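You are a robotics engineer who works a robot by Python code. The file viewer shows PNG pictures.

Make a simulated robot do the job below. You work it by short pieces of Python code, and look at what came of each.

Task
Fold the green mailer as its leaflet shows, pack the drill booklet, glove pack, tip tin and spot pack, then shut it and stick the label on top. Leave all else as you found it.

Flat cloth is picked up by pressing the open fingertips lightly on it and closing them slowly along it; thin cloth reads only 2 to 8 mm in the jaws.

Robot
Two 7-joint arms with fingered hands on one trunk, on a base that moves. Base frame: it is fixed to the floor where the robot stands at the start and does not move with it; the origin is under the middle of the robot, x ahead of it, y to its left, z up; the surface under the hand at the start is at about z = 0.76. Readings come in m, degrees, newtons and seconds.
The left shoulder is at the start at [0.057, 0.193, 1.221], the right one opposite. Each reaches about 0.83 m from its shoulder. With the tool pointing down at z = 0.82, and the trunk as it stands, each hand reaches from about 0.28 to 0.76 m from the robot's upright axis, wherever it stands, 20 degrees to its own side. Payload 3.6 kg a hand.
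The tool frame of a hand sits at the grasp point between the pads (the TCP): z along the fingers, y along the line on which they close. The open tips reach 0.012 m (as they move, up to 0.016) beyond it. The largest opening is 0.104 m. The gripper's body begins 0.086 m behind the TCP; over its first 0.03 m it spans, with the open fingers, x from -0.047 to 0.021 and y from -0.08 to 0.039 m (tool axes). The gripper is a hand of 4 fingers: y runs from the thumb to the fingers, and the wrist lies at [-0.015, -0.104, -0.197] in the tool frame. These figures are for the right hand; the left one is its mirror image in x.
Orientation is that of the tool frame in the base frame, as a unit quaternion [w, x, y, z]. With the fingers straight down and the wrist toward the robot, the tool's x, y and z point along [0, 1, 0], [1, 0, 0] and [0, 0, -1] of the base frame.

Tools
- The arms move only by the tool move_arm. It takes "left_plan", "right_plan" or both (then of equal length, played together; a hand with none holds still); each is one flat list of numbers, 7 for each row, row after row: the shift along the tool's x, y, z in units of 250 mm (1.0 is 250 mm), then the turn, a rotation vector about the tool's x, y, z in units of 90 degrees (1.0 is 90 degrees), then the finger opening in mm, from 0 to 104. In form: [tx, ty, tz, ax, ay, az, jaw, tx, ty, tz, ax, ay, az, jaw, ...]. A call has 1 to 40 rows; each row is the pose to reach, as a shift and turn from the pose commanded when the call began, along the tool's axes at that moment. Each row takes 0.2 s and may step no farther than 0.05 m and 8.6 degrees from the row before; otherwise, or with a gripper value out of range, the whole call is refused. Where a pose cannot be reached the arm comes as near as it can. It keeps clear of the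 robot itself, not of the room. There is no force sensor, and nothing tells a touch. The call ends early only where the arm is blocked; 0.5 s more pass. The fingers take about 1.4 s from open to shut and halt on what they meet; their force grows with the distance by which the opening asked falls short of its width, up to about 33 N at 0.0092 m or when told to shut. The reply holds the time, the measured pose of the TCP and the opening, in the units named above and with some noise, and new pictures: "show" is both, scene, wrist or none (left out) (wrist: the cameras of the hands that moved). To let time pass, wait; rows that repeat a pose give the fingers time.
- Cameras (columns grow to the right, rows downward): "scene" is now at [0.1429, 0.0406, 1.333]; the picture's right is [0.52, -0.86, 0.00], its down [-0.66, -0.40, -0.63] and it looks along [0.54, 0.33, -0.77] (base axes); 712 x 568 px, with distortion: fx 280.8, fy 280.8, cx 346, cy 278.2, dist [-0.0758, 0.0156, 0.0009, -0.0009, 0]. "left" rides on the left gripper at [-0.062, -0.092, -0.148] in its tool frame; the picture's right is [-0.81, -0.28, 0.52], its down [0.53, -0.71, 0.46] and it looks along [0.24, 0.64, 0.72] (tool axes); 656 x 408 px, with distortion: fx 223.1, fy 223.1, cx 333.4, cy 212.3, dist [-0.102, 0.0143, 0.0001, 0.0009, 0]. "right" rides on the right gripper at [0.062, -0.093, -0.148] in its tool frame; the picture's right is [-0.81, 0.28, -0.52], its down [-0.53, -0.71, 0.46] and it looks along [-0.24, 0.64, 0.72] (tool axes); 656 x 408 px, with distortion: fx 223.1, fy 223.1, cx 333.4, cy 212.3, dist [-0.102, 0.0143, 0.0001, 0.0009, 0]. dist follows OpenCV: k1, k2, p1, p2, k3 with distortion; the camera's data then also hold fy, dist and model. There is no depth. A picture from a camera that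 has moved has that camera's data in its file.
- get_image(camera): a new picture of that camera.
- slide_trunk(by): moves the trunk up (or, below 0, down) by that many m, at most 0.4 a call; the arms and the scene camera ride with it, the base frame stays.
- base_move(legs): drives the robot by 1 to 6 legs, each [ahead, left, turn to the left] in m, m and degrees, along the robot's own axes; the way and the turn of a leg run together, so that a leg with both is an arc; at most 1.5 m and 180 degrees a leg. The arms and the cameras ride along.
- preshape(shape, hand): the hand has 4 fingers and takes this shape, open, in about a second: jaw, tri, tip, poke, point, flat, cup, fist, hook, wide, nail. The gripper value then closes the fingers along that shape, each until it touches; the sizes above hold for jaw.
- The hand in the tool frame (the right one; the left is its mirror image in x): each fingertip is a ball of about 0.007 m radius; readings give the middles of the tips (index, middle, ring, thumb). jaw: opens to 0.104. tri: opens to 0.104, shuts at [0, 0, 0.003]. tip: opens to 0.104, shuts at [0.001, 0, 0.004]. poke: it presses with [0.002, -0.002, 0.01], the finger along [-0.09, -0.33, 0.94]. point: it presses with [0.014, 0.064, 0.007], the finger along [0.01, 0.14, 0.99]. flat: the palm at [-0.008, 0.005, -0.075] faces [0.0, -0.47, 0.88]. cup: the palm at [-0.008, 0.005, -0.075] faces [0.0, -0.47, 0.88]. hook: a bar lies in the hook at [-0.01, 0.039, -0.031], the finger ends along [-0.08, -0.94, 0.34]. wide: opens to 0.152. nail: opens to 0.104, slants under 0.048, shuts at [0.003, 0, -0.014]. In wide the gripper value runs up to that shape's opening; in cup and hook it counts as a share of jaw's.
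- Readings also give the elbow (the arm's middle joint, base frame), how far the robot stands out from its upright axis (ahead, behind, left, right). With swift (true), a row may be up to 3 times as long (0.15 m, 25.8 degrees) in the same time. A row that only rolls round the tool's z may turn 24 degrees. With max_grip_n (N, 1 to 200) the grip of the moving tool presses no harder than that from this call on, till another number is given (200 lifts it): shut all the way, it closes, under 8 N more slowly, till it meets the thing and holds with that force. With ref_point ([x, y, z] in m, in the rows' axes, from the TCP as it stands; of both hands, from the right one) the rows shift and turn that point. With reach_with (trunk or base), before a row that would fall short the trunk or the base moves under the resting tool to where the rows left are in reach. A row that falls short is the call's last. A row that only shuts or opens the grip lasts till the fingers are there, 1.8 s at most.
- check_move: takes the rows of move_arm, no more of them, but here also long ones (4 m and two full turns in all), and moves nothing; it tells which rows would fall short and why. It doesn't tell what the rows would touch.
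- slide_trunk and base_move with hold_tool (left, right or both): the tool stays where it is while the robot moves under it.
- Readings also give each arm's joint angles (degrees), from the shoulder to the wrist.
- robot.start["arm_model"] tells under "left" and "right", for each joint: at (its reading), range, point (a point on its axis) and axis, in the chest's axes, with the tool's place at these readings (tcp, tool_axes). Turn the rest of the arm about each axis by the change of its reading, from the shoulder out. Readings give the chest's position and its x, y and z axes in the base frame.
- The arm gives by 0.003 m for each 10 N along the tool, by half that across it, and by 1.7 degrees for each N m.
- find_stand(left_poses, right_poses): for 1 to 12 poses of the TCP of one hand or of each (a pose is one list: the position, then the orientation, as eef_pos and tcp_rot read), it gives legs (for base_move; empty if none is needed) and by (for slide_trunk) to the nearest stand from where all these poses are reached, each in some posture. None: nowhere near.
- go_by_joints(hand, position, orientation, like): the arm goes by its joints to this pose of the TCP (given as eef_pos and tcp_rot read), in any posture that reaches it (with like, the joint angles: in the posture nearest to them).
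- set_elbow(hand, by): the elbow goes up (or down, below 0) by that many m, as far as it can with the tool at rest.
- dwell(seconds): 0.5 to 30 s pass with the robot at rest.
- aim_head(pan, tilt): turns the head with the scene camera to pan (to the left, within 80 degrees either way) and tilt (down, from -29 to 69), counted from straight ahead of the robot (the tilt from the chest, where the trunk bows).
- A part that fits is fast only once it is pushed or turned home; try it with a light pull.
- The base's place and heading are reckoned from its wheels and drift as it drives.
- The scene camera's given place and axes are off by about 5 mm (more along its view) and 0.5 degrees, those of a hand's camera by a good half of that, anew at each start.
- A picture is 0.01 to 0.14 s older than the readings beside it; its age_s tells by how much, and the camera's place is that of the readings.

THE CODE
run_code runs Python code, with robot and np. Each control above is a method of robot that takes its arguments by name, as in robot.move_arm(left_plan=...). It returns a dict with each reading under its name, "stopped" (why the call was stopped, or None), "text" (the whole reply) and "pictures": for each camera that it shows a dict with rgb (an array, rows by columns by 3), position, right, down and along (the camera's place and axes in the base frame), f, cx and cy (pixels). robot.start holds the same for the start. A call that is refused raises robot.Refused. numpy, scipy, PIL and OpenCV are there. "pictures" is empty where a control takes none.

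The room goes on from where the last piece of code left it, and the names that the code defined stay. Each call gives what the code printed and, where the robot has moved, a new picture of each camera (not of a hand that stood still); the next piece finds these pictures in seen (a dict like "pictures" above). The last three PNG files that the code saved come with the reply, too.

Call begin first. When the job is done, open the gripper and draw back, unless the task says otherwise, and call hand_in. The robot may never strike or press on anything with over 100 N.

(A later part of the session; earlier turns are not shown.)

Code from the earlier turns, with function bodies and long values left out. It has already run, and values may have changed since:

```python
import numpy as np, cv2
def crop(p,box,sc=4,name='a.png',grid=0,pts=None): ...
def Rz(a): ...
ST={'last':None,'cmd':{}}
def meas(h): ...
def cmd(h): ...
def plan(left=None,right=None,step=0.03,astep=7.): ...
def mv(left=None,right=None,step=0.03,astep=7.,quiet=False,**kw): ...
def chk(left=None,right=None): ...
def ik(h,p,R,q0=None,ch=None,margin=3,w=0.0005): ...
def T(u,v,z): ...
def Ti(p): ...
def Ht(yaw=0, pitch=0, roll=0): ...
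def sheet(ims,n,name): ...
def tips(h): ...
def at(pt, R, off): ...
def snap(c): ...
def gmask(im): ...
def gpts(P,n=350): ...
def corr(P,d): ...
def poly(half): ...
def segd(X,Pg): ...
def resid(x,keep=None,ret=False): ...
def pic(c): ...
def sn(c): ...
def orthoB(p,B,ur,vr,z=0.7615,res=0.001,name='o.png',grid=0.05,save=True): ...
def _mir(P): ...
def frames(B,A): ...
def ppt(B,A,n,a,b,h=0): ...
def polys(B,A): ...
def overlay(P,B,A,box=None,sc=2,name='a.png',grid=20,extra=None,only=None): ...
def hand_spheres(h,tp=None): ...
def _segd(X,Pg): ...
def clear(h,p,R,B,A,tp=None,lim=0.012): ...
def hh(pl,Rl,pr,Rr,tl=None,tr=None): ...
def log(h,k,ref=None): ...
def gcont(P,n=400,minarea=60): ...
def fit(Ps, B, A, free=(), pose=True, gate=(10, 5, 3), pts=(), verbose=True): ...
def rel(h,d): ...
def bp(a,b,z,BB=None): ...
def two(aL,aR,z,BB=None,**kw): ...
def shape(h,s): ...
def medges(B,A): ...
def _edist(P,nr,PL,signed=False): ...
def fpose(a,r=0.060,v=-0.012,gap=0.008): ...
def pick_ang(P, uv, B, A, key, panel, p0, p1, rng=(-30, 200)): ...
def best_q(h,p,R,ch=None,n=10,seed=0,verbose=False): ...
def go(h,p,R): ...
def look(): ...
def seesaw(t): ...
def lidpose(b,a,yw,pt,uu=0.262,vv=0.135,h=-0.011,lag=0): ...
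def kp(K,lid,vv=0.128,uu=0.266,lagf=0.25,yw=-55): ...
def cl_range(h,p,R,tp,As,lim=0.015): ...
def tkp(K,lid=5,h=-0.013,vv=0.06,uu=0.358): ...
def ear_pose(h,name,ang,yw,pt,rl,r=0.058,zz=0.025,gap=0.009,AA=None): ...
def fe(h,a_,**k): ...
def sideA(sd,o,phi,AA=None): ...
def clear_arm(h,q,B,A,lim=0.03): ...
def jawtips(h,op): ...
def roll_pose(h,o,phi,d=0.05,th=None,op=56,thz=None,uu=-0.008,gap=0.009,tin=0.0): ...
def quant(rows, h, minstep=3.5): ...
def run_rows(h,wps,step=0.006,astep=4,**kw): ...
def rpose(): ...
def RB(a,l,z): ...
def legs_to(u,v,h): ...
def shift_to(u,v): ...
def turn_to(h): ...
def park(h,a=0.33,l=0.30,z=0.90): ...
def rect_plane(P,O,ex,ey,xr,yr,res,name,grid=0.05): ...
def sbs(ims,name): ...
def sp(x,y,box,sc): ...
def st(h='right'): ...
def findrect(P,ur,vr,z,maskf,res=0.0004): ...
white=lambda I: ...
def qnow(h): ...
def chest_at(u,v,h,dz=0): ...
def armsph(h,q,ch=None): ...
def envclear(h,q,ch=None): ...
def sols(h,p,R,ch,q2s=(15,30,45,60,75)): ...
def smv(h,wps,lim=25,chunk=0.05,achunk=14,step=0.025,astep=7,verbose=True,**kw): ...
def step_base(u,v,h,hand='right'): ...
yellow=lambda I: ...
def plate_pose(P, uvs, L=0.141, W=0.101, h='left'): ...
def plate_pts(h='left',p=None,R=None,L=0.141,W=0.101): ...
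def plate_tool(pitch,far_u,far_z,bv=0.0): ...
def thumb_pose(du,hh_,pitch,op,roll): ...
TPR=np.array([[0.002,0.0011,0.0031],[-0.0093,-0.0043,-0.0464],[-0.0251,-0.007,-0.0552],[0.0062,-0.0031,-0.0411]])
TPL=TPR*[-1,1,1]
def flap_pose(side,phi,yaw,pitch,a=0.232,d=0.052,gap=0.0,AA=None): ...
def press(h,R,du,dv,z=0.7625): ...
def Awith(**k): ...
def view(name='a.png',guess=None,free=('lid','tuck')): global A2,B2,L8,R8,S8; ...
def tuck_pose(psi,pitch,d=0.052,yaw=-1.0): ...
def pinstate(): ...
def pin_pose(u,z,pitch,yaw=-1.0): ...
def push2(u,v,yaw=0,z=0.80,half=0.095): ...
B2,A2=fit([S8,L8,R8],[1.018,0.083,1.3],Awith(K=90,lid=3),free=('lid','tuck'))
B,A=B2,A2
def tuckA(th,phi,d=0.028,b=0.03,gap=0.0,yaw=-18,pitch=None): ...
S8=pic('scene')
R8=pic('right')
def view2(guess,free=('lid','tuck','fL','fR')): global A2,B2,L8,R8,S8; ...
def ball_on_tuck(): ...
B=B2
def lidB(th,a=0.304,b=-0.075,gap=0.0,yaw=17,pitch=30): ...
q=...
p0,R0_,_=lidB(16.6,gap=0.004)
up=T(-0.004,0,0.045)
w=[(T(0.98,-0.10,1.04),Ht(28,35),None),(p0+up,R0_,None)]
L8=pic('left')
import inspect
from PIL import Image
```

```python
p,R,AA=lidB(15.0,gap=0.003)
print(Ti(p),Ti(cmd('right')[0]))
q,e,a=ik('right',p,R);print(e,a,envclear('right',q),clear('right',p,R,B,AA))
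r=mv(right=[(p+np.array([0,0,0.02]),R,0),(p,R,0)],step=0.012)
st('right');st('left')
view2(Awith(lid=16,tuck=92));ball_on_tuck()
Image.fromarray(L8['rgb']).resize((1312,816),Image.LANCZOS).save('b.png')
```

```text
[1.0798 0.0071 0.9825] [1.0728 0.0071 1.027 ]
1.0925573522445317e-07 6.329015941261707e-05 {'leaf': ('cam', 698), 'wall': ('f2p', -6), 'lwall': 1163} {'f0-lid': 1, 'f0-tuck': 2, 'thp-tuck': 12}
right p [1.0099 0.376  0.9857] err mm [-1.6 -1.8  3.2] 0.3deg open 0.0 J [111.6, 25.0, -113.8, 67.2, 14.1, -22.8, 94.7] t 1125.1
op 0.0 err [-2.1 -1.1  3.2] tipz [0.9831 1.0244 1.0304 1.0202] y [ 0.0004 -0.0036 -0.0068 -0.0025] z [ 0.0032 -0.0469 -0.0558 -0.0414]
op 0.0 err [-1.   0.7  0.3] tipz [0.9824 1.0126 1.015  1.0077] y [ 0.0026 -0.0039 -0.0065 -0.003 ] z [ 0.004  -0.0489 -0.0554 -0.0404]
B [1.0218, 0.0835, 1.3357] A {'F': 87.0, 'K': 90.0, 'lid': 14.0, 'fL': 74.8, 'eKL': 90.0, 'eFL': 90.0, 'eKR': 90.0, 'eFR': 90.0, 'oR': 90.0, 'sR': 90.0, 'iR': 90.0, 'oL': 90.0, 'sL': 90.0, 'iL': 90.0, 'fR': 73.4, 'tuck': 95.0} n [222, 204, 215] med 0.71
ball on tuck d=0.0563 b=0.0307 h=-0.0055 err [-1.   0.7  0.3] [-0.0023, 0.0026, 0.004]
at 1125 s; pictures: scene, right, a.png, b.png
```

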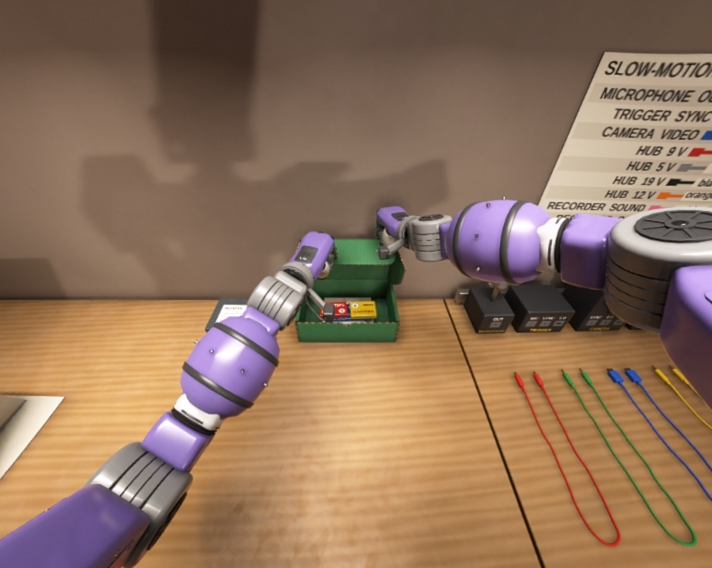

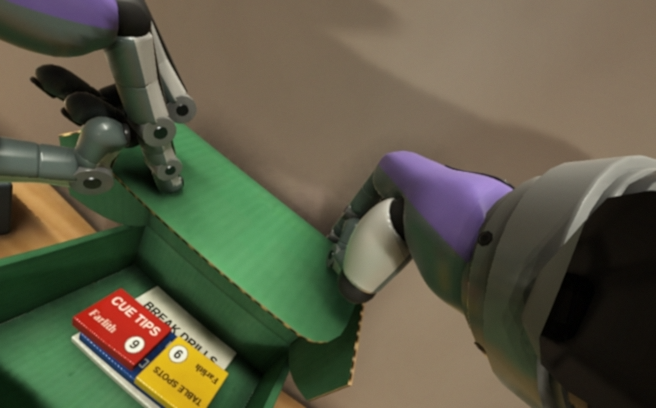

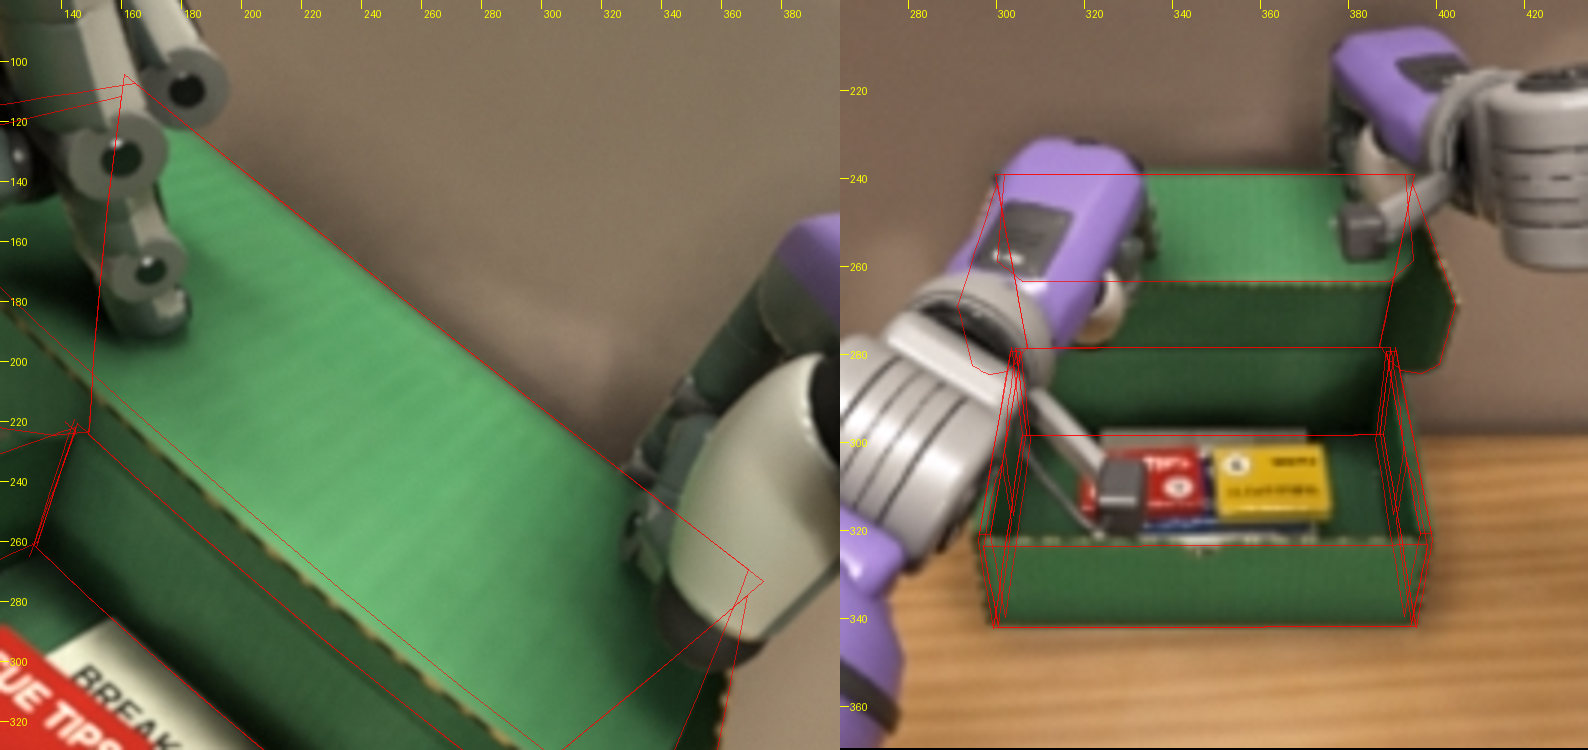

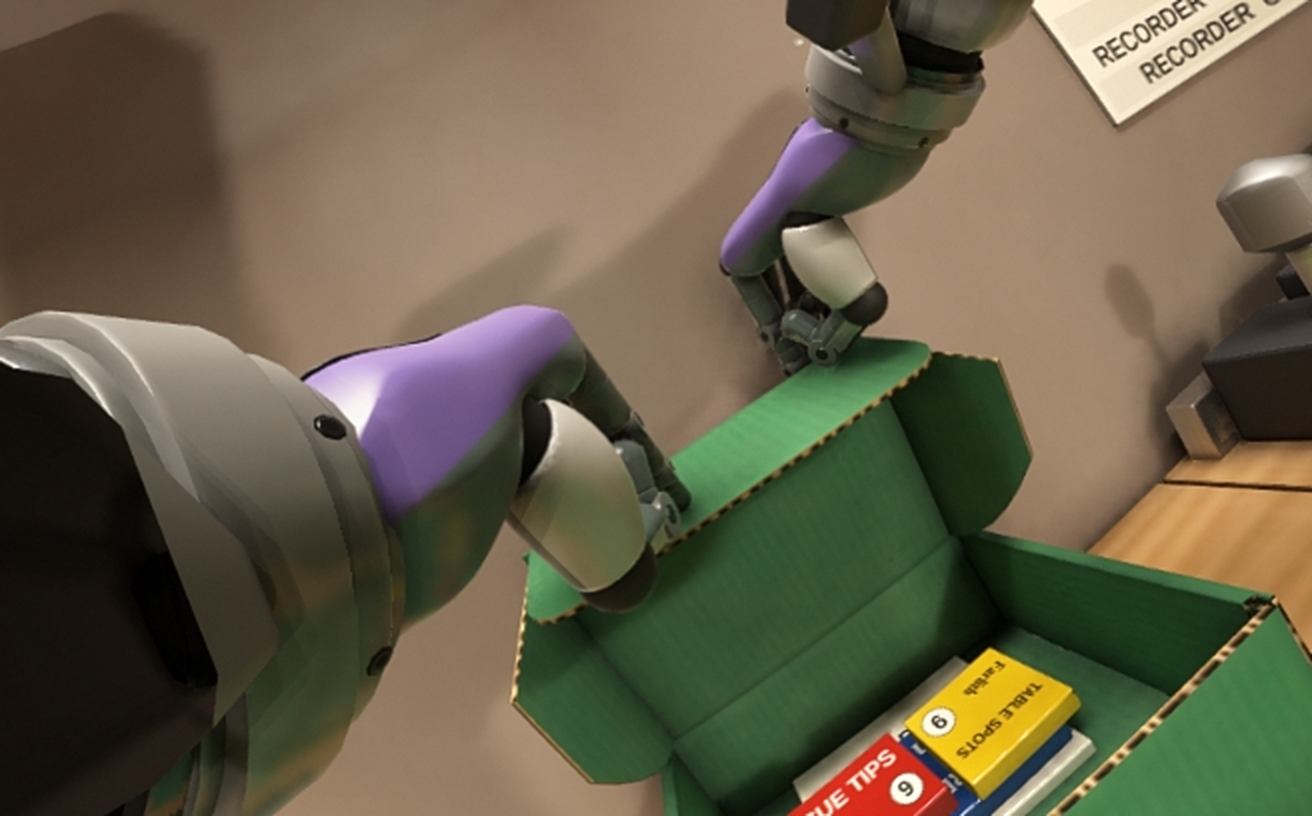

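```python
def both(seq,step=0.008):
    Lw=[];Rw=[]
    for th,phi,d in seq:
        p,R,_=tuckA(th,phi,d=d,b=0.032);Lw.append((p,R,0))
        p,R,_=lidB(th);Rw.append((p,R,0))
    return mv(left=Lw,right=Rw,step=step,astep=3)
def look2(th,phi,fl=None):
    g=Awith(lid=th,tuck=phi) if fl is None else Awith(lid=th,tuck=phi,fL=fl,fR=fl)
    view2(g);ball_on_tuck();st('left');st('right')
    Image.fromarray(L8['rgb']).resize((1312,816),Image.LANCZOS).save('b.png')
    Image.fromarray(R8['rgb']).resize((1312,816),Image.LANCZOS).save('c.png')
r=both([(17,92,0.055),(20,92,0.054),(23,92,0.053),(26,92,0.052)])
look2(26,92,78)
```

```text
left p [0.8814 0.4465 0.9704] err mm [-0.3 -0.7  2.2] 0.2deg open 0.0 J [45.8, 11.4, -27.2, 92.7, -4.6, -22.9, 24.3] t 1127.0
right p [0.9842 0.3656 0.9757] err mm [-0.3 -1.4  2. ] 0.5deg open 0.0 J [111.0, 29.2, -113.2, 76.8, 8.6, -28.7, 98.3] t 1127.0
B [1.0177, 0.0859, -0.7487] A {'F': 87.0, 'K': 90.0, 'lid': 20.3, 'fL': 76.2, 'eKL': 90.0, 'eFL': 90.0, 'eKR': 90.0, 'eFR': 90.0, 'oR': 90.0, 'sR': 90.0, 'iR': 90.0, 'oL': 90.0, 'sL': 90.0, 'iL': 90.0, 'fR': 73.3, 'tuck': 96.2} n [192, 190, 183] med 0.7
ball on tuck d=0.0651 b=0.0278 h=-0.0082 err [-0.6 -0.6  2.2] [-0.0018, -0.0003, 0.0025]
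op 0.0 err [-0.6 -0.6  2.2] tipz [0.9686 0.9987 1.0009 0.994 ] y [-0.0003 -0.0039 -0.0065 -0.003 ] z [ 0.0025 -0.0489 -0.0554 -0.0404]
op 0.0 err [-0.7 -1.2  2. ] tipz [0.9746 1.0143 1.0203 1.0094] y [ 0.0042 -0.0036 -0.0068 -0.0035] z [ 0.0038 -0.0469 -0.0558 -0.0412]
at 1127 s; pictures: scene, right, left, a.png, b.png, c.png
```

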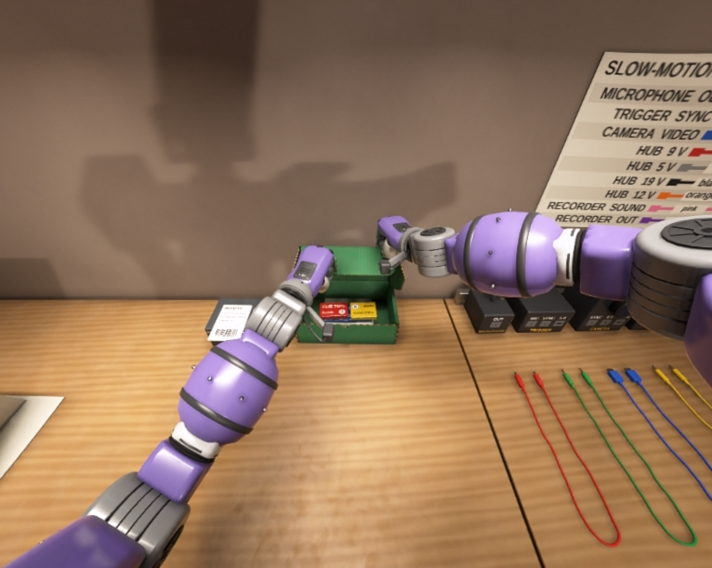

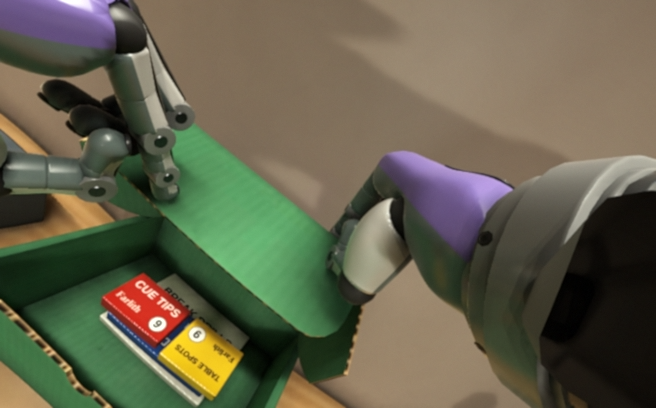

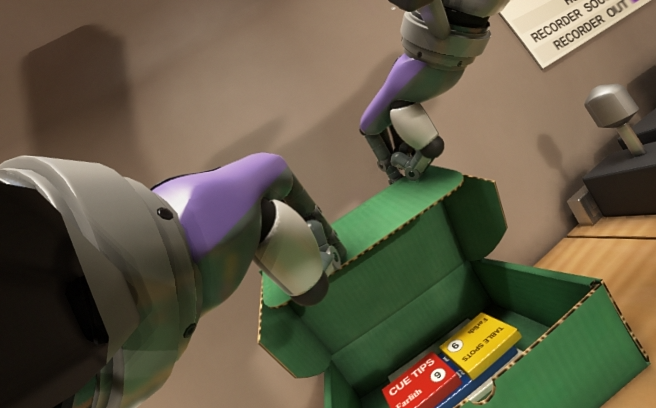

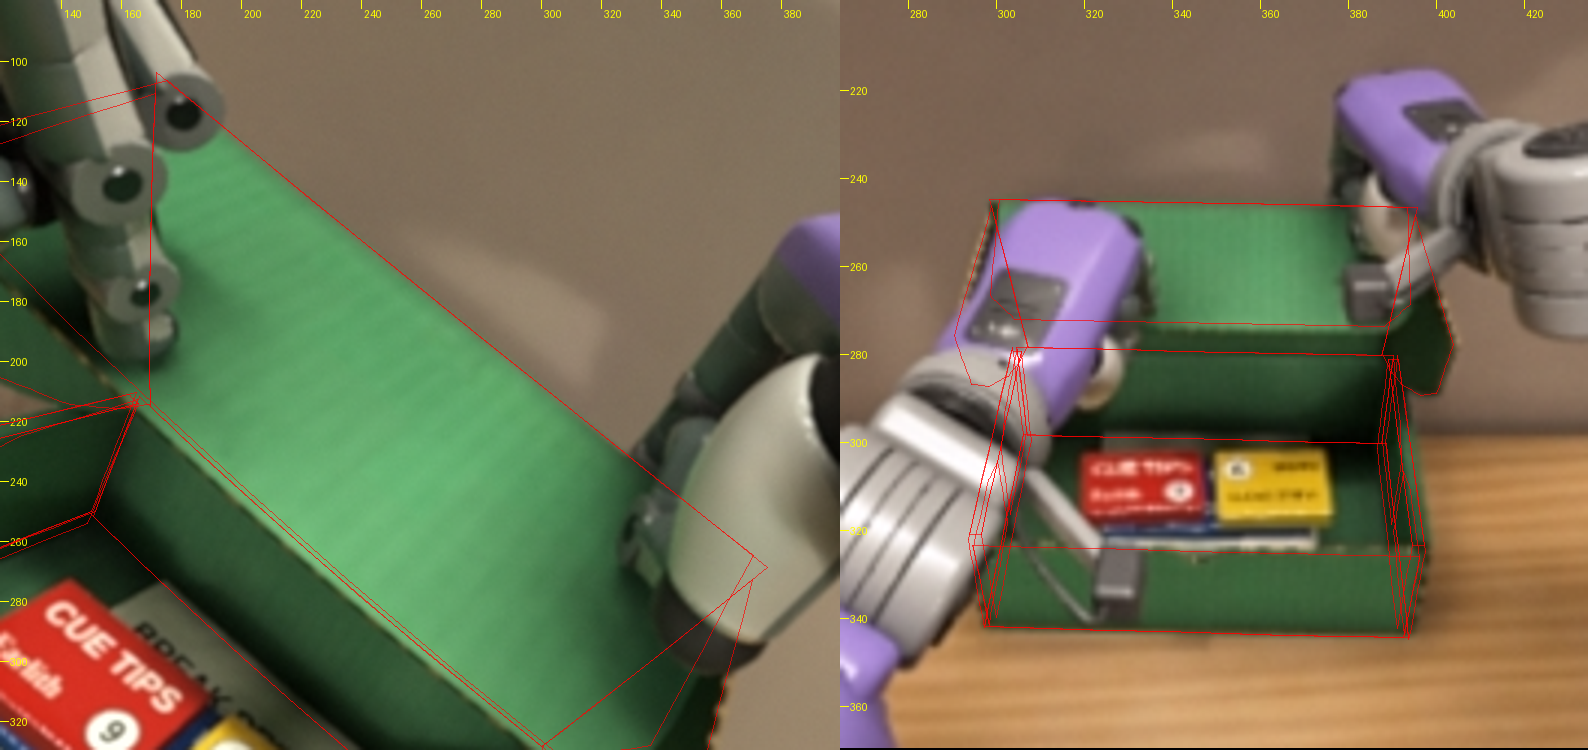

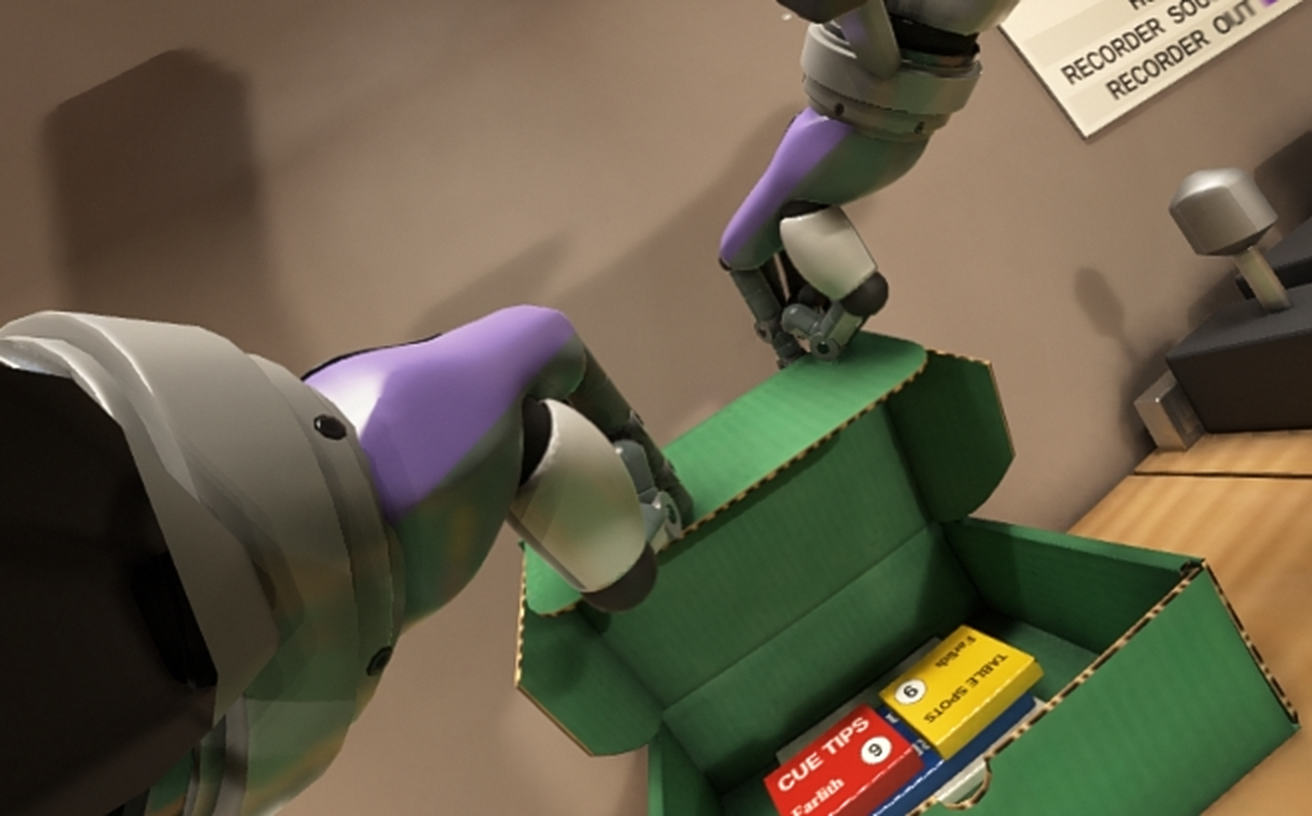

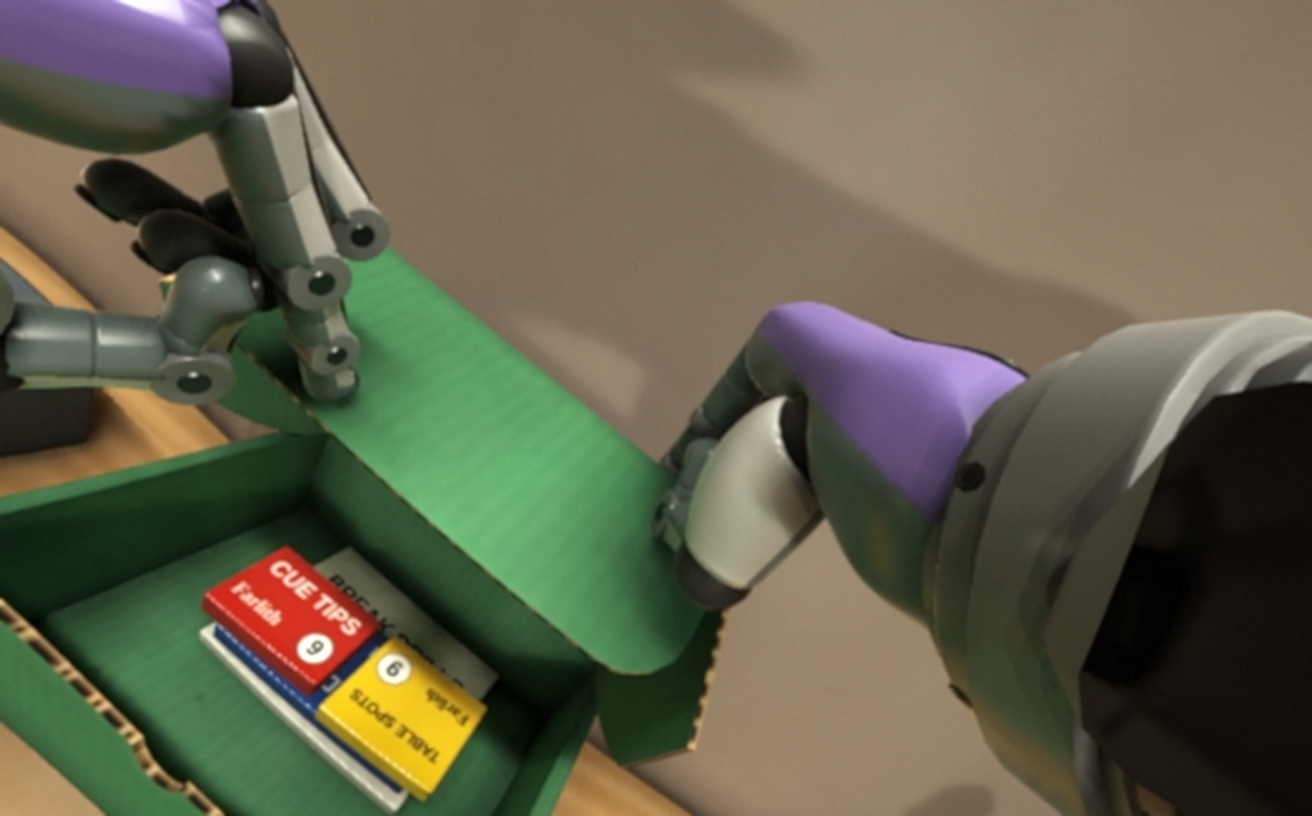

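```python
r=both([(22,92,0.052),(18,90,0.050),(14,86,0.048)])
pr,Rr,_=lidB(14);pl,Rl,_=tuckA(8,70,d=0.048,b=0.032,gap=0.012)
print(Ti(pl),Ti(cmd('left')[0]))
r=mv(right=[(pr+np.array([0,0,0.05]),Rr,0)],step=0.015)
r=mv(left=[(tuckA(11,80,d=0.048,b=0.032)[0],tuckA(11,80)[1],0),(pl,Rl,0)],step=0.012)
view2(Awith(lid=5,tuck=68))
print(ST.keys())
Image.fromarray(L8['rgb']).resize((1312,816),Image.LANCZOS).save('b.png')
```

```text
left p [0.9123 0.4579 0.9981] err mm [-0.1 -1.5  1. ] 0.3deg open 0.0 J [58.1, 13.4, -31.6, 88.0, 6.2, -35.2, 22.7] t 1129.5
right p [1.0082 0.3752 0.9865] err mm [-2.9 -2.4  4.3] 0.3deg open 0.0 J [112.3, 25.1, -114.8, 67.8, 14.2, -22.9, 95.5] t 1129.5
[1.0374 0.1184 1.0305] [1.0147 0.1178 0.9971]
right p [1.0081 0.3758 1.0329] err mm [-3.  -1.8  0.7] 0.3deg open 0.0 J [121.0, 25.4, -120.0, 71.6, 22.6, -23.2, 93.8] t 1130.8
left p [0.9349 0.4669 1.0301] err mm [ 1.4 -0.8 -0.4] 0.3deg open 0.0 J [66.3, 13.1, -32.8, 84.3, 12.2, -40.9, 20.6] t 1132.2
B [1.0182, 0.084, 0.0681] A {'F': 87.0, 'K': 90.0, 'lid': 8.1, 'fL': 75.5, 'eKL': 90.0, 'eFL': 90.0, 'eKR': 90.0, 'eFR': 90.0, 'oR': 90.0, 'sR': 90.0, 'iR': 90.0, 'oL': 90.0, 'sL': 90.0, 'iL': 90.0, 'fR': 72.3, 'tuck': 73.4} n [272, 205, 182] med 0.73
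dict_keys(['last', 'cmd'])
at 1132 s; pictures: scene, right, left, a.png, b.png
```

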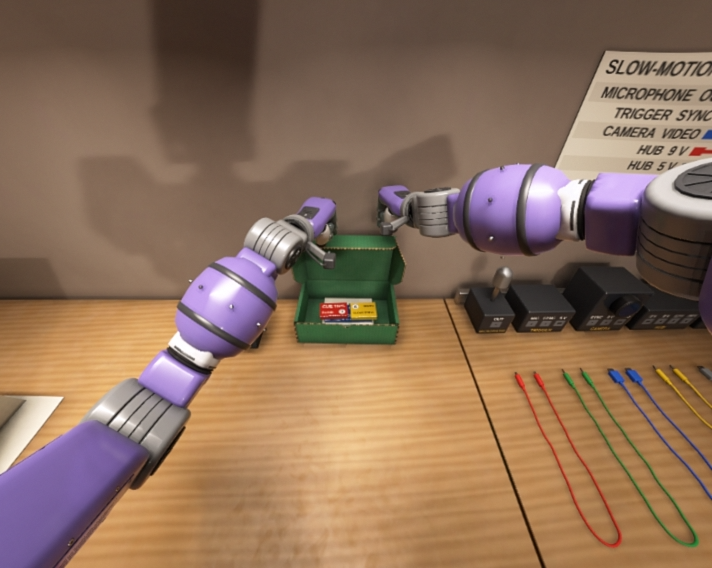

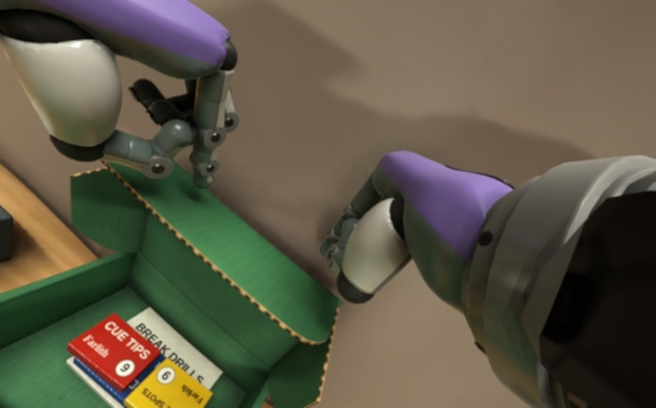

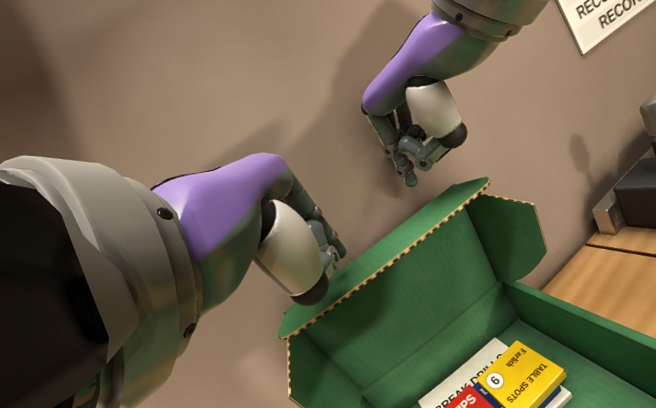

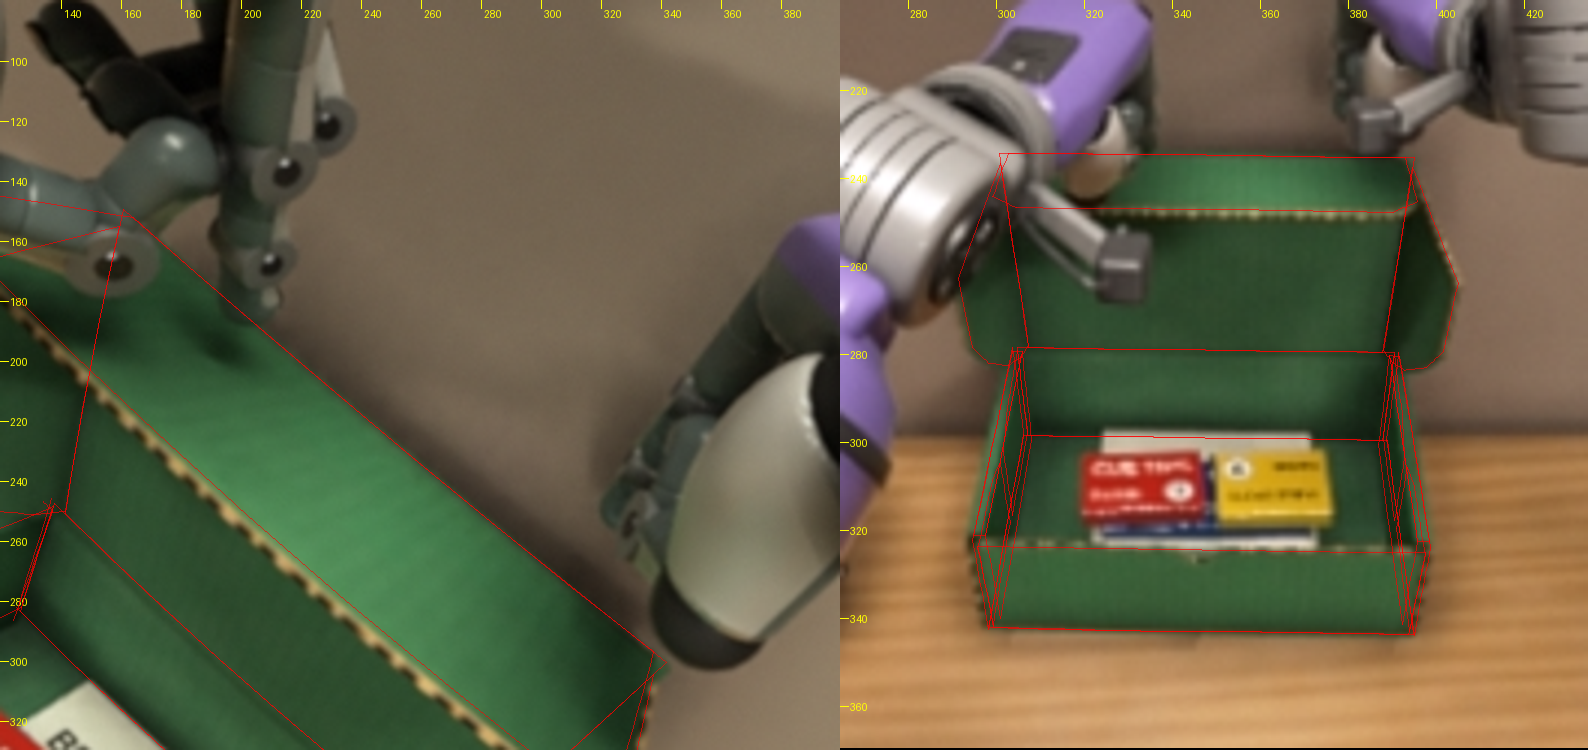

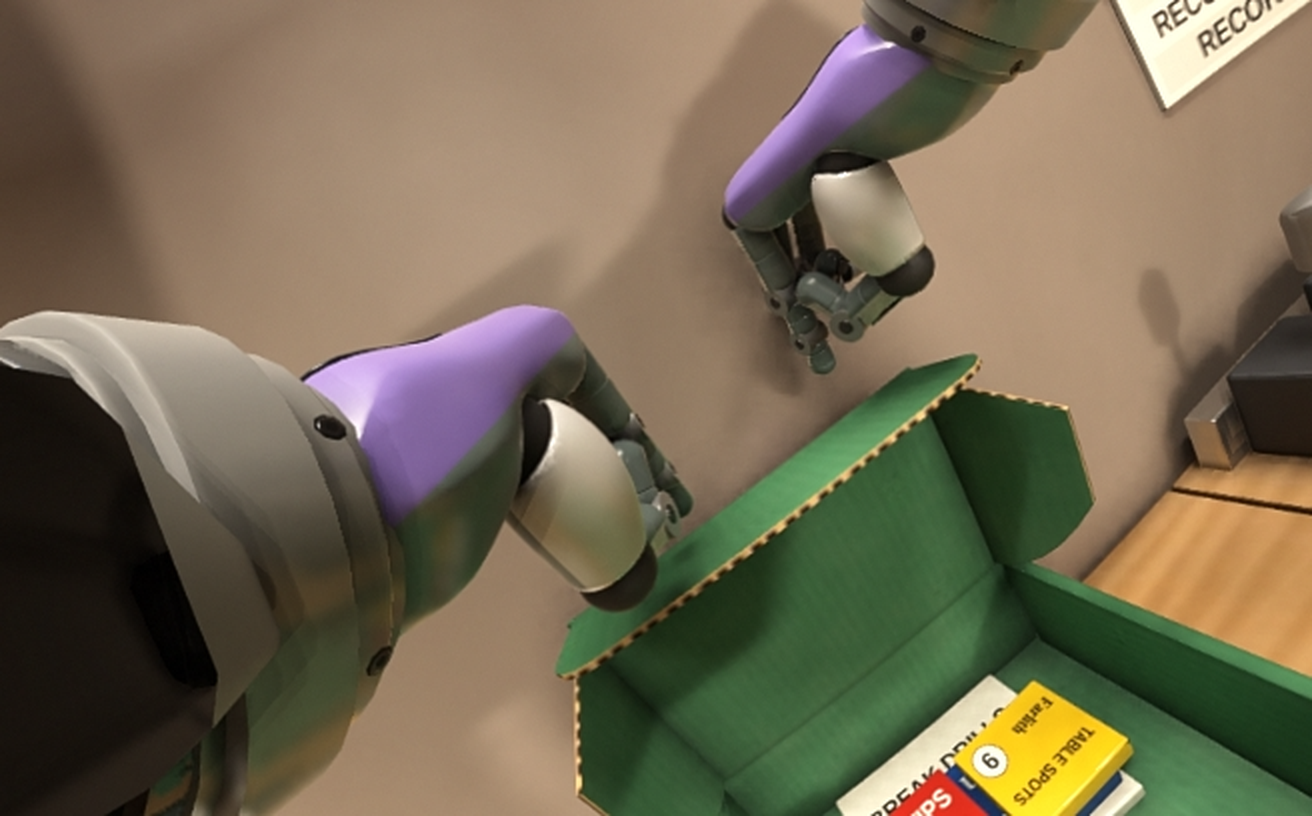

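```python
B=list(B2);A=dict(A2);print(B,A)
ks=list(globals().keys());i=ks.index('flap_pose');print(ks[i-12:i+40])
for k in ks[i-3:i+25]:
    v=globals()[k]
    if isinstance(v,(list,tuple)) and len(v)<15 and len(repr(v))<400: print(k,v)
```

```text
[1.0182, 0.084, 0.0681] {'F': 87.0, 'K': 90.0, 'lid': 8.1, 'fL': 75.5, 'eKL': 90.0, 'eFL': 90.0, 'eKR': 90.0, 'eFR': 90.0, 'oR': 90.0, 'sR': 90.0, 'iR': 90.0, 'oL': 90.0, 'sL': 90.0, 'iL': 90.0, 'fR': 72.3, 'tuck': 73.4}
['R1_', 'p2', 'R3_', 'L8', 'thumb_pose', 'way', 'L9', 'z0', 'S8', 'TPR', 'TPL', 'du', 'flap_pose', 'Rh', 'pl0', 'Rl0', 'pl1', 'Rl1', 'press', 'Awith', 'i1', 'Rq', 'phh', 'pr0', 'Rr0', 'pr1', 'Rr1', 'CR', 'tuck_pose', 'dvb', 'psi', 'R0_', 'ph_', 'w', 'view', 'i2', 'pin', 'pinstate', 'pin_pose', 'rel_', 'RpL', 'RpR', 'push2', 'fw', 'l', 'r_', 'R_', 'l2', 'eL', 'eR', 'tuckA', 'th']
w [(array([0.9547, 0.2429, 1.04  ]), array([[-0.7443,  0.5471,  0.3831],
       [ 0.6678,  0.6097,  0.4269],
       [ 0.    ,  0.5736, -0.8192]]), None), (array([1.005 , 0.3753, 1.027 ]), array([[-0.6032,  0.6907,  0.3988],
       [ 0.7976,  0.5224,  0.3016],
       [ 0.    ,  0.5   , -0.866 ]]), None)]
at 1132 s; pictures: none, as the robot has not moved
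```

```python
def boxd(C,r,lo,hi):
    d=np.linalg.norm(np.maximum(0,np.maximum(np.array(lo)-C,C-np.array(hi))),axis=1)-r
    return d
def oclear(h,q):
    nm,C,r=armsph(h,q,None)
    o={}
    for k,lo,hi in [('blk',(0.87,0.30,0.7),(1.1,0.44,0.84)),('dev',(0.9,-0.9,0.7),(1.1,-0.23,0.92)),('tab',(0.49,-1,0.6),(1.1,1,0.759)),('wall',(1.105,-2,0),(2,2,3))]:
        d=boxd(C,r,lo,hi);i=d.argmin();o[k]=(nm[i],round(d[i]*1000))
    return o
for yaw,pitch in [(25,55),(35,55),(35,65),(30,45)]:
    print('---',yaw,pitch)
    for side in ['left','right']:
        for phi,gap in [(73,0.012),(95,0),(125,0)]:
            p,R,AA=flap_pose(side,phi,yaw,pitch,gap=gap,a=0.24)
            q,e,a=ik(side,p,R)
            print(side,phi,np.round(Ti(p),3),round(e,4),np.round(q),clear(side,p,R,B,AA),oclear(side,q))
```

```text
--- 25 55
left 73 [1.044 0.237 0.912] 0.0 [ 63.  28. -46.  58.  12.  16.  33.] {'f0p-fL': 12, 'f0-fL': 12} {'blk': ('fore', 52), 'dev': ('f0', 456), 'tab': ('fore', 131), 'wall': ('f0', 52)}
left 95 [1.035 0.206 0.911] 0.0 [ 59.  25. -42.  62.  13.  12.  28.] {'f0p-fL': 8, 'f0-fL': -1} {'blk': ('fore', 53), 'dev': ('f0', 425), 'tab': ('fore', 130), 'wall': ('f0', 61)}
left 125 [1.04  0.179 0.912] 0.0 [ 60.  21. -41.  61.  12.  10.  26.] {'f0-fL': -1} {'blk': ('fore', 53), 'dev': ('f0', 399), 'tab': ('fore', 130), 'wall': ('f0', 56)}
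right 73 [ 1.044 -0.069  0.912] 0.0014 [ 83.  37. -94.  63. -90. -32. 169.] {'f0p-fR': 11, 'f0-fR': 11} {'blk': ('f0', 364), 'dev': ('wrist', 30), 'tab': ('fore', 132), 'wall': ('f0', 53)}
right 95 [ 1.035 -0.038  0.911] 0.0 [  94.   33. -116.   65.  -72.  -43.  166.] {'f0p-fR': 8, 'f0-fR': -1} {'blk': ('f0', 334), 'dev': ('wrist', 55), 'tab': ('fore', 130), 'wall': ('f0', 61)}
right 125 [ 1.04  -0.011  0.912] 0.0 [  95.   29. -117.   64.  -68.  -44.  163.] {'f0-fR': -1} {'blk': ('f0', 308), 'dev': ('fore', 75), 'tab': ('fore', 130), 'wall': ('f0', 56)}
--- 35 55
left 73 [1.044 0.237 0.912] 0.0 [ 71.  28. -57.  45.   4.  32.  49.] {'f0-fL': 12} {'blk': ('fore', 50), 'dev': ('f0', 456), 'tab': ('fore', 131), 'wall': ('f0', 52)}
left 95 [1.035 0.206 0.911] 0.0 [ 69.  28. -56.  52.   7.  26.  45.] {'f0p-fL': 12, 'f0-fL': -1} {'blk': ('fore', 49), 'dev': ('f0', 425), 'tab': ('fore', 130), 'wall': ('f0', 61)}
left 125 [1.041 0.18  0.912] 0.0 [ 69.  25. -56.  51.   8.  24.  43.] {'f0-fL': -1} {'blk': ('fore', 49), 'dev': ('f0', 399), 'tab': ('fore', 130), 'wall': ('f0', 56)}
right 73 [ 1.045 -0.069  0.912] 0.0134 [ 87.  39. -99.  66. -90. -31. 169.] {'f0-fR': 11} {'blk': ('f0', 359), 'dev': ('wrist', 34), 'tab': ('cam', 144), 'wall': ('f0', 62)}
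right 95 [ 1.036 -0.038  0.911] 0.0094 [  87.   36. -100.   66.  -90.  -32.  169.] {'f0p-fR': 12, 'f0-fR': -1} {'blk': ('f0', 330), 'dev': ('fore', 47), 'tab': ('fore', 139), 'wall': ('f0', 68)}
right 125 [ 1.041 -0.012  0.912] 0.008 [ 87.  33. -99.  64. -90. -31. 169.] {'f0-fR': 0} {'blk': ('f0', 305), 'dev': ('fore', 62), 'tab': ('fore', 139), 'wall': ('f0', 62)}
--- 35 65
left 73 [1.044 0.237 0.912] 0.0 [ 71.  19. -48.  27.   3.  49.  43.] {'f0-fL': 12} {'blk': ('fore', 10), 'dev': ('f0', 456), 'tab': ('fore', 91), 'wall': ('f0', 52)}
left 95 [1.035 0.206 0.91 ] 0.0 [ 66.  21. -47.  39.   5.  42.  39.] {'f0-fL': 0} {'blk': ('fore', 10), 'dev': ('f0', 425), 'tab': ('fore', 90), 'wall': ('f0', 61)}
left 125 [1.04  0.18  0.911] 0.0 [ 67.  18. -47.  38.   5.  40.  37.] {'f0-fL': 0} {'blk': ('fore', 10), 'dev': ('f0', 399), 'tab': ('fore', 91), 'wall': ('f0', 56)}
right 73 [ 1.044 -0.069  0.912] 0.0183 [  85.   36. -102.   62.  -90.  -44.  169.] {'f0-fR': 11} {'blk': ('f0', 357), 'dev': ('wrist', 38), 'tab': ('fore', 113), 'wall': ('f0', 65)}
right 95 [ 1.036 -0.038  0.91 ] 0.0142 [  84.   34. -102.   62.  -90.  -45.  169.] {'f0-fR': -1} {'blk': ('f0', 329), 'dev': ('wrist', 54), 'tab': ('fore', 107), 'wall': ('f0', 71)}
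right 125 [ 1.041 -0.012  0.911] 0.0129 [  84.   30. -102.   60.  -90.  -44.  169.] {'f0-fR': -1} {'blk': ('f0', 304), 'dev': ('fore', 69), 'tab': ('fore', 107), 'wall': ('f0', 66)}
--- 30 45
left 73 [1.044 0.237 0.913] 0.0 [ 59.  18. -17.  59.  94. -28. -72.] {'f0p-fL': 12, 'f0-fL': 11} {'blk': ('thp', 79), 'dev': ('f0', 456), 'tab': ('f0', 145), 'wall': ('f2p', 47)}
left 95 [1.035 0.206 0.912] 0.0 [ 58.  18. -22.  64.  90. -23. -64.] {'f0p-fL': 5, 'f0-fL': -1} {'blk': ('fore', 88), 'dev': ('f0', 425), 'tab': ('f0', 144), 'wall': ('f2p', 56)}
left 125 [1.04  0.179 0.912] 0.0 [ 59.  17. -27.  63.  89. -19. -61.] {'f0p-tuck': 7, 'f1p-tuck': 10, 'palm-tuck': 10, 'f0p-fL': 11, 'f0-fL': -1, 'f1p-fL': 8, 'f1-fL': 10} {'blk': ('fore', 88), 'dev': ('f0', 399), 'tab': ('f0', 145), 'wall': ('f2p', 50)}
right 73 [ 1.044 -0.069  0.913] 0.004 [ 87.  39. -93.  66. -90. -17. 169.] {'f0p-fR': 11, 'f0-fR': 11} {'blk': ('f0', 363), 'dev': ('fore', 40), 'tab': ('f0', 145), 'wall': ('f2p', 51)}
right 95 [ 1.036 -0.038  0.912] 0.0001 [ 88.  37. -96.  67. -89. -19. 169.] {'f0p-fR': 5, 'f0-fR': -1} {'blk': ('f0', 334), 'dev': ('fore', 51), 'tab': ('f0', 143), 'wall': ('f2p', 55)}
right 125 [ 1.041 -0.011  0.912] 0.0 [ 101.   30. -120.   65.  -70.  -30.  169.] {'f0p-tuck': 7, 'f1p-tuck': 10, 'palm-tuck': 10, 'f0p-fR': 11, 'f0-fR': 0, 'f1p-fR': 7, 'f1-fR': 9} {'blk': ('f0', 308), 'dev': ('fore', 70), 'tab': ('f0', 143), 'wall': ('f2p', 50)}
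at 1132 s; pictures: none, as the robot has not moved
```

```python
def smv2(h,wps,lim=15,chunk=0.04,achunk=12,step=0.025,astep=7,verbose=True,skip=(),**kw):
    rows=plan(**{h:wps},step=chunk,astep=achunk)[h]
    for p,R,j in rows:
        q,e,a=ik(h,p,R);c=oclear(h,q);cb=clear_arm(h,q,B,A,0.02);ch=clear(h,p,R,B,A,lim=0.005)
        m=min((v[1],k) for k,v in c.items() if k not in skip)
        if e>0.004 or m[0]<lim or cb or ch:
            print('HALT before',np.round(Ti(p),3),round(e,4),c,cb,ch,np.round(q));return False
        r=mv(**{h:[(p,R,j)]},step=step,astep=astep,quiet=True,**kw)
        c=oclear(h,qnow(h));m=min((v[1],k,v[0]) for k,v in c.items() if k not in skip)
        if verbose: print(np.round(Ti(p),3),np.round(qnow(h)),m)
        if r.get('bad') or m[0]<lim-5: print('HALT after',r['text'][:300]);return False
    return True
yw,pt=22,53
pl,Rl,_=flap_pose('left',75,yw,pt,gap=0.014,a=0.24);pr,Rr,_=flap_pose('right',72,yw,pt,gap=0.014,a=0.24)
ok=smv2('left',[(T(1.00,0.16,1.06),Ht(-20,45),0),(T(0.99,0.25,1.03),Rl,0),(T(1.0,0.25,0.93),Rl,0),(pl,Rl,0)])
print(ok)
if ok: ok=smv2('right',[(T(1.04,0.0,1.065),Ht(17,35),0),(T(0.99,-0.08,1.05),Rr,0)])
print(ok)
```

```text
[1.019 0.139 1.045] [ 63.  18. -31.  92.  15. -41.  20.] (76, 'wall', 'f2p')
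[1.   0.16 1.06] [ 60.  22. -30.  98.  17. -39.  20.] (95, 'wall', 'f0')
[0.997 0.19  1.05 ] [ 57.  28. -28.  99.  22. -32.  18.] (100, 'wall', 'f0')
[0.993 0.22  1.04 ] [ 54.  33. -28.  98.  25. -24.  17.] (102, 'wall', 'f0')
[0.99 0.25 1.03] [ 53.  38. -30.  96.  30. -14.  17.] (106, 'wall', 'f0')
[0.993 0.25  0.997] [ 52.  37. -31.  91.  29.  -9.  15.] (104, 'wall', 'f0')
[0.997 0.25  0.963] [ 51.  35. -34.  86.  29.  -3.  14.] (100, 'wall', 'f0')
[1.   0.25 0.93] [ 52.  34. -37.  79.  29.   3.  14.] (85, 'blk', 'thp')
[1.021 0.244 0.921] [ 57.  32. -42.  71.  29.   6.  15.] (73, 'wall', 'f0')
[1.043 0.237 0.912] [ 62.  29. -47.  62.  29.  11.  18.] (52, 'wall', 'f0')
True
[1.06  0.004 1.049] [ 121.   30. -116.   81.   17.  -29.   95.] (29, 'wall', 'f2p')
[ 1.04  -0.     1.065] [ 121.   35. -114.   89.   12.  -33.   96.] (51, 'wall', 'f2p')
[ 1.023 -0.027  1.06 ] [ 114.   43. -108.   94.   -4.  -33.  103.] (73, 'wall', 'f2p')
[ 1.007 -0.053  1.055] [ 106.   51. -101.   98.  -21.  -31.  110.] (93, 'wall', 'f0')
[ 0.99 -0.08  1.05] [ 96.  56. -93. 100. -42. -29. 122.] (107, 'wall', 'f0')
True
at 1145 s; pictures: scene, right, left
```

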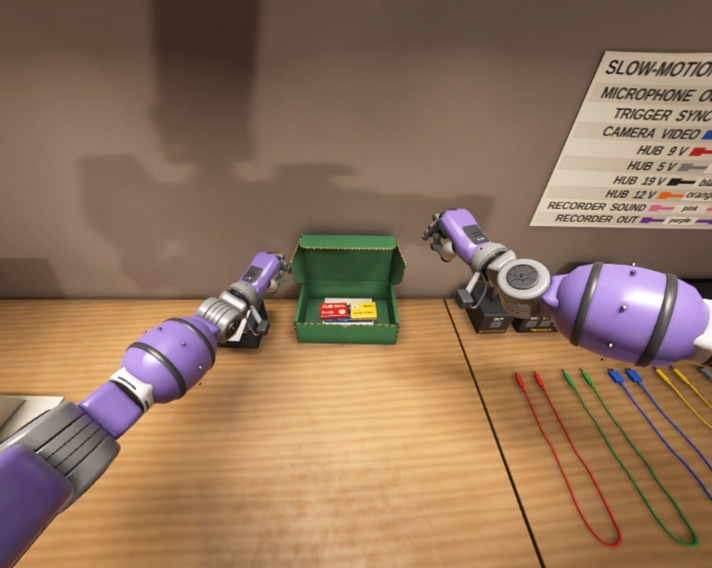

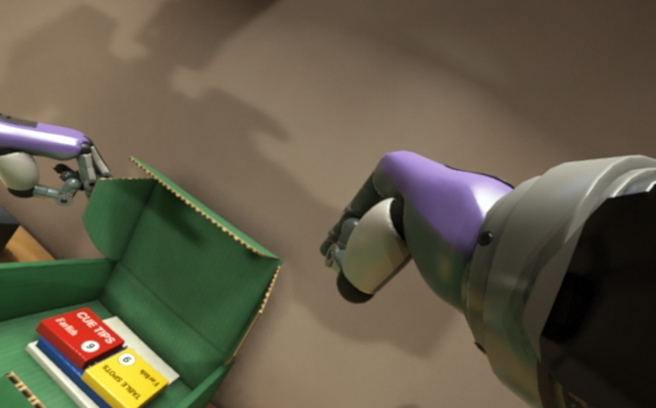

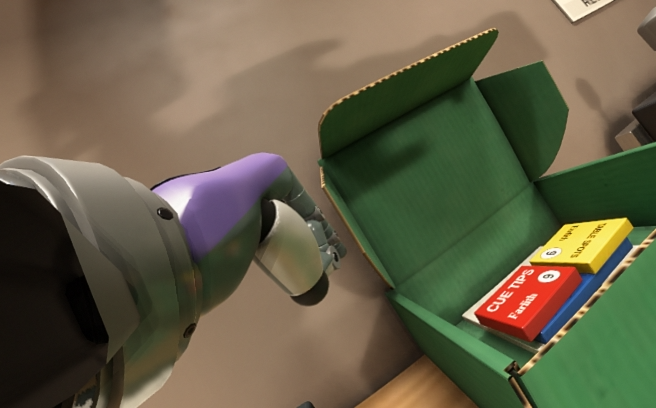

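```python
ok=smv2('right',[(T(1.0,-0.075,0.93),Rr,0),(pr,Rr,0)])
print(ok)
def view3(guess,free=('lid','tuck','fL','fR')):
    global B2,A2,L8,R8,S8
    L8=pic('left');R8=pic('right');S8=pic('scene')
    B2,A2=fit([S8,L8,R8],B,guess,free=free)
    sbs([overlay(L8,B2,A2,(280,10,656,400),2,'a.png'),overlay(S8,B2,A2,(265,200,435,370),4.4,'a.png')],'a.png')
view3(A)
```

```text
[ 0.992 -0.079  1.02 ] [ 90.  55. -91.  97. -49. -29. 127.] (106, 'wall', 'f0')
[ 0.995 -0.078  0.99 ] [ 86.  52. -90.  93. -56. -30. 132.] (104, 'wall', 'f0')
[ 0.997 -0.076  0.96 ] [ 82.  49. -88.  87. -64. -30. 139.] (85, 'dev', 'flange')
[ 1.    -0.075  0.93 ] [ 80.  46. -89.  82. -71. -32. 145.] (69, 'dev', 'flange')
[ 1.023 -0.073  0.921] [ 80.  42. -89.  74. -77. -30. 152.] (54, 'dev', 'wrist')
[ 1.045 -0.071  0.913] [ 81.  37. -90.  65. -84. -29. 161.] (37, 'dev', 'wrist')
True
B [1.0181, 0.0841, -0.6362] A {'F': 87.0, 'K': 90.0, 'lid': 8.3, 'fL': 75.6, 'eKL': 90.0, 'eFL': 90.0, 'eKR': 90.0, 'eFR': 90.0, 'oR': 90.0, 'sR': 90.0, 'iR': 90.0, 'oL': 90.0, 'sL': 90.0, 'iL': 90.0, 'fR': 73.7, 'tuck': 74.8} n [346, 175, 176] med 0.74
at 1149 s; pictures: scene, right, a.png
```

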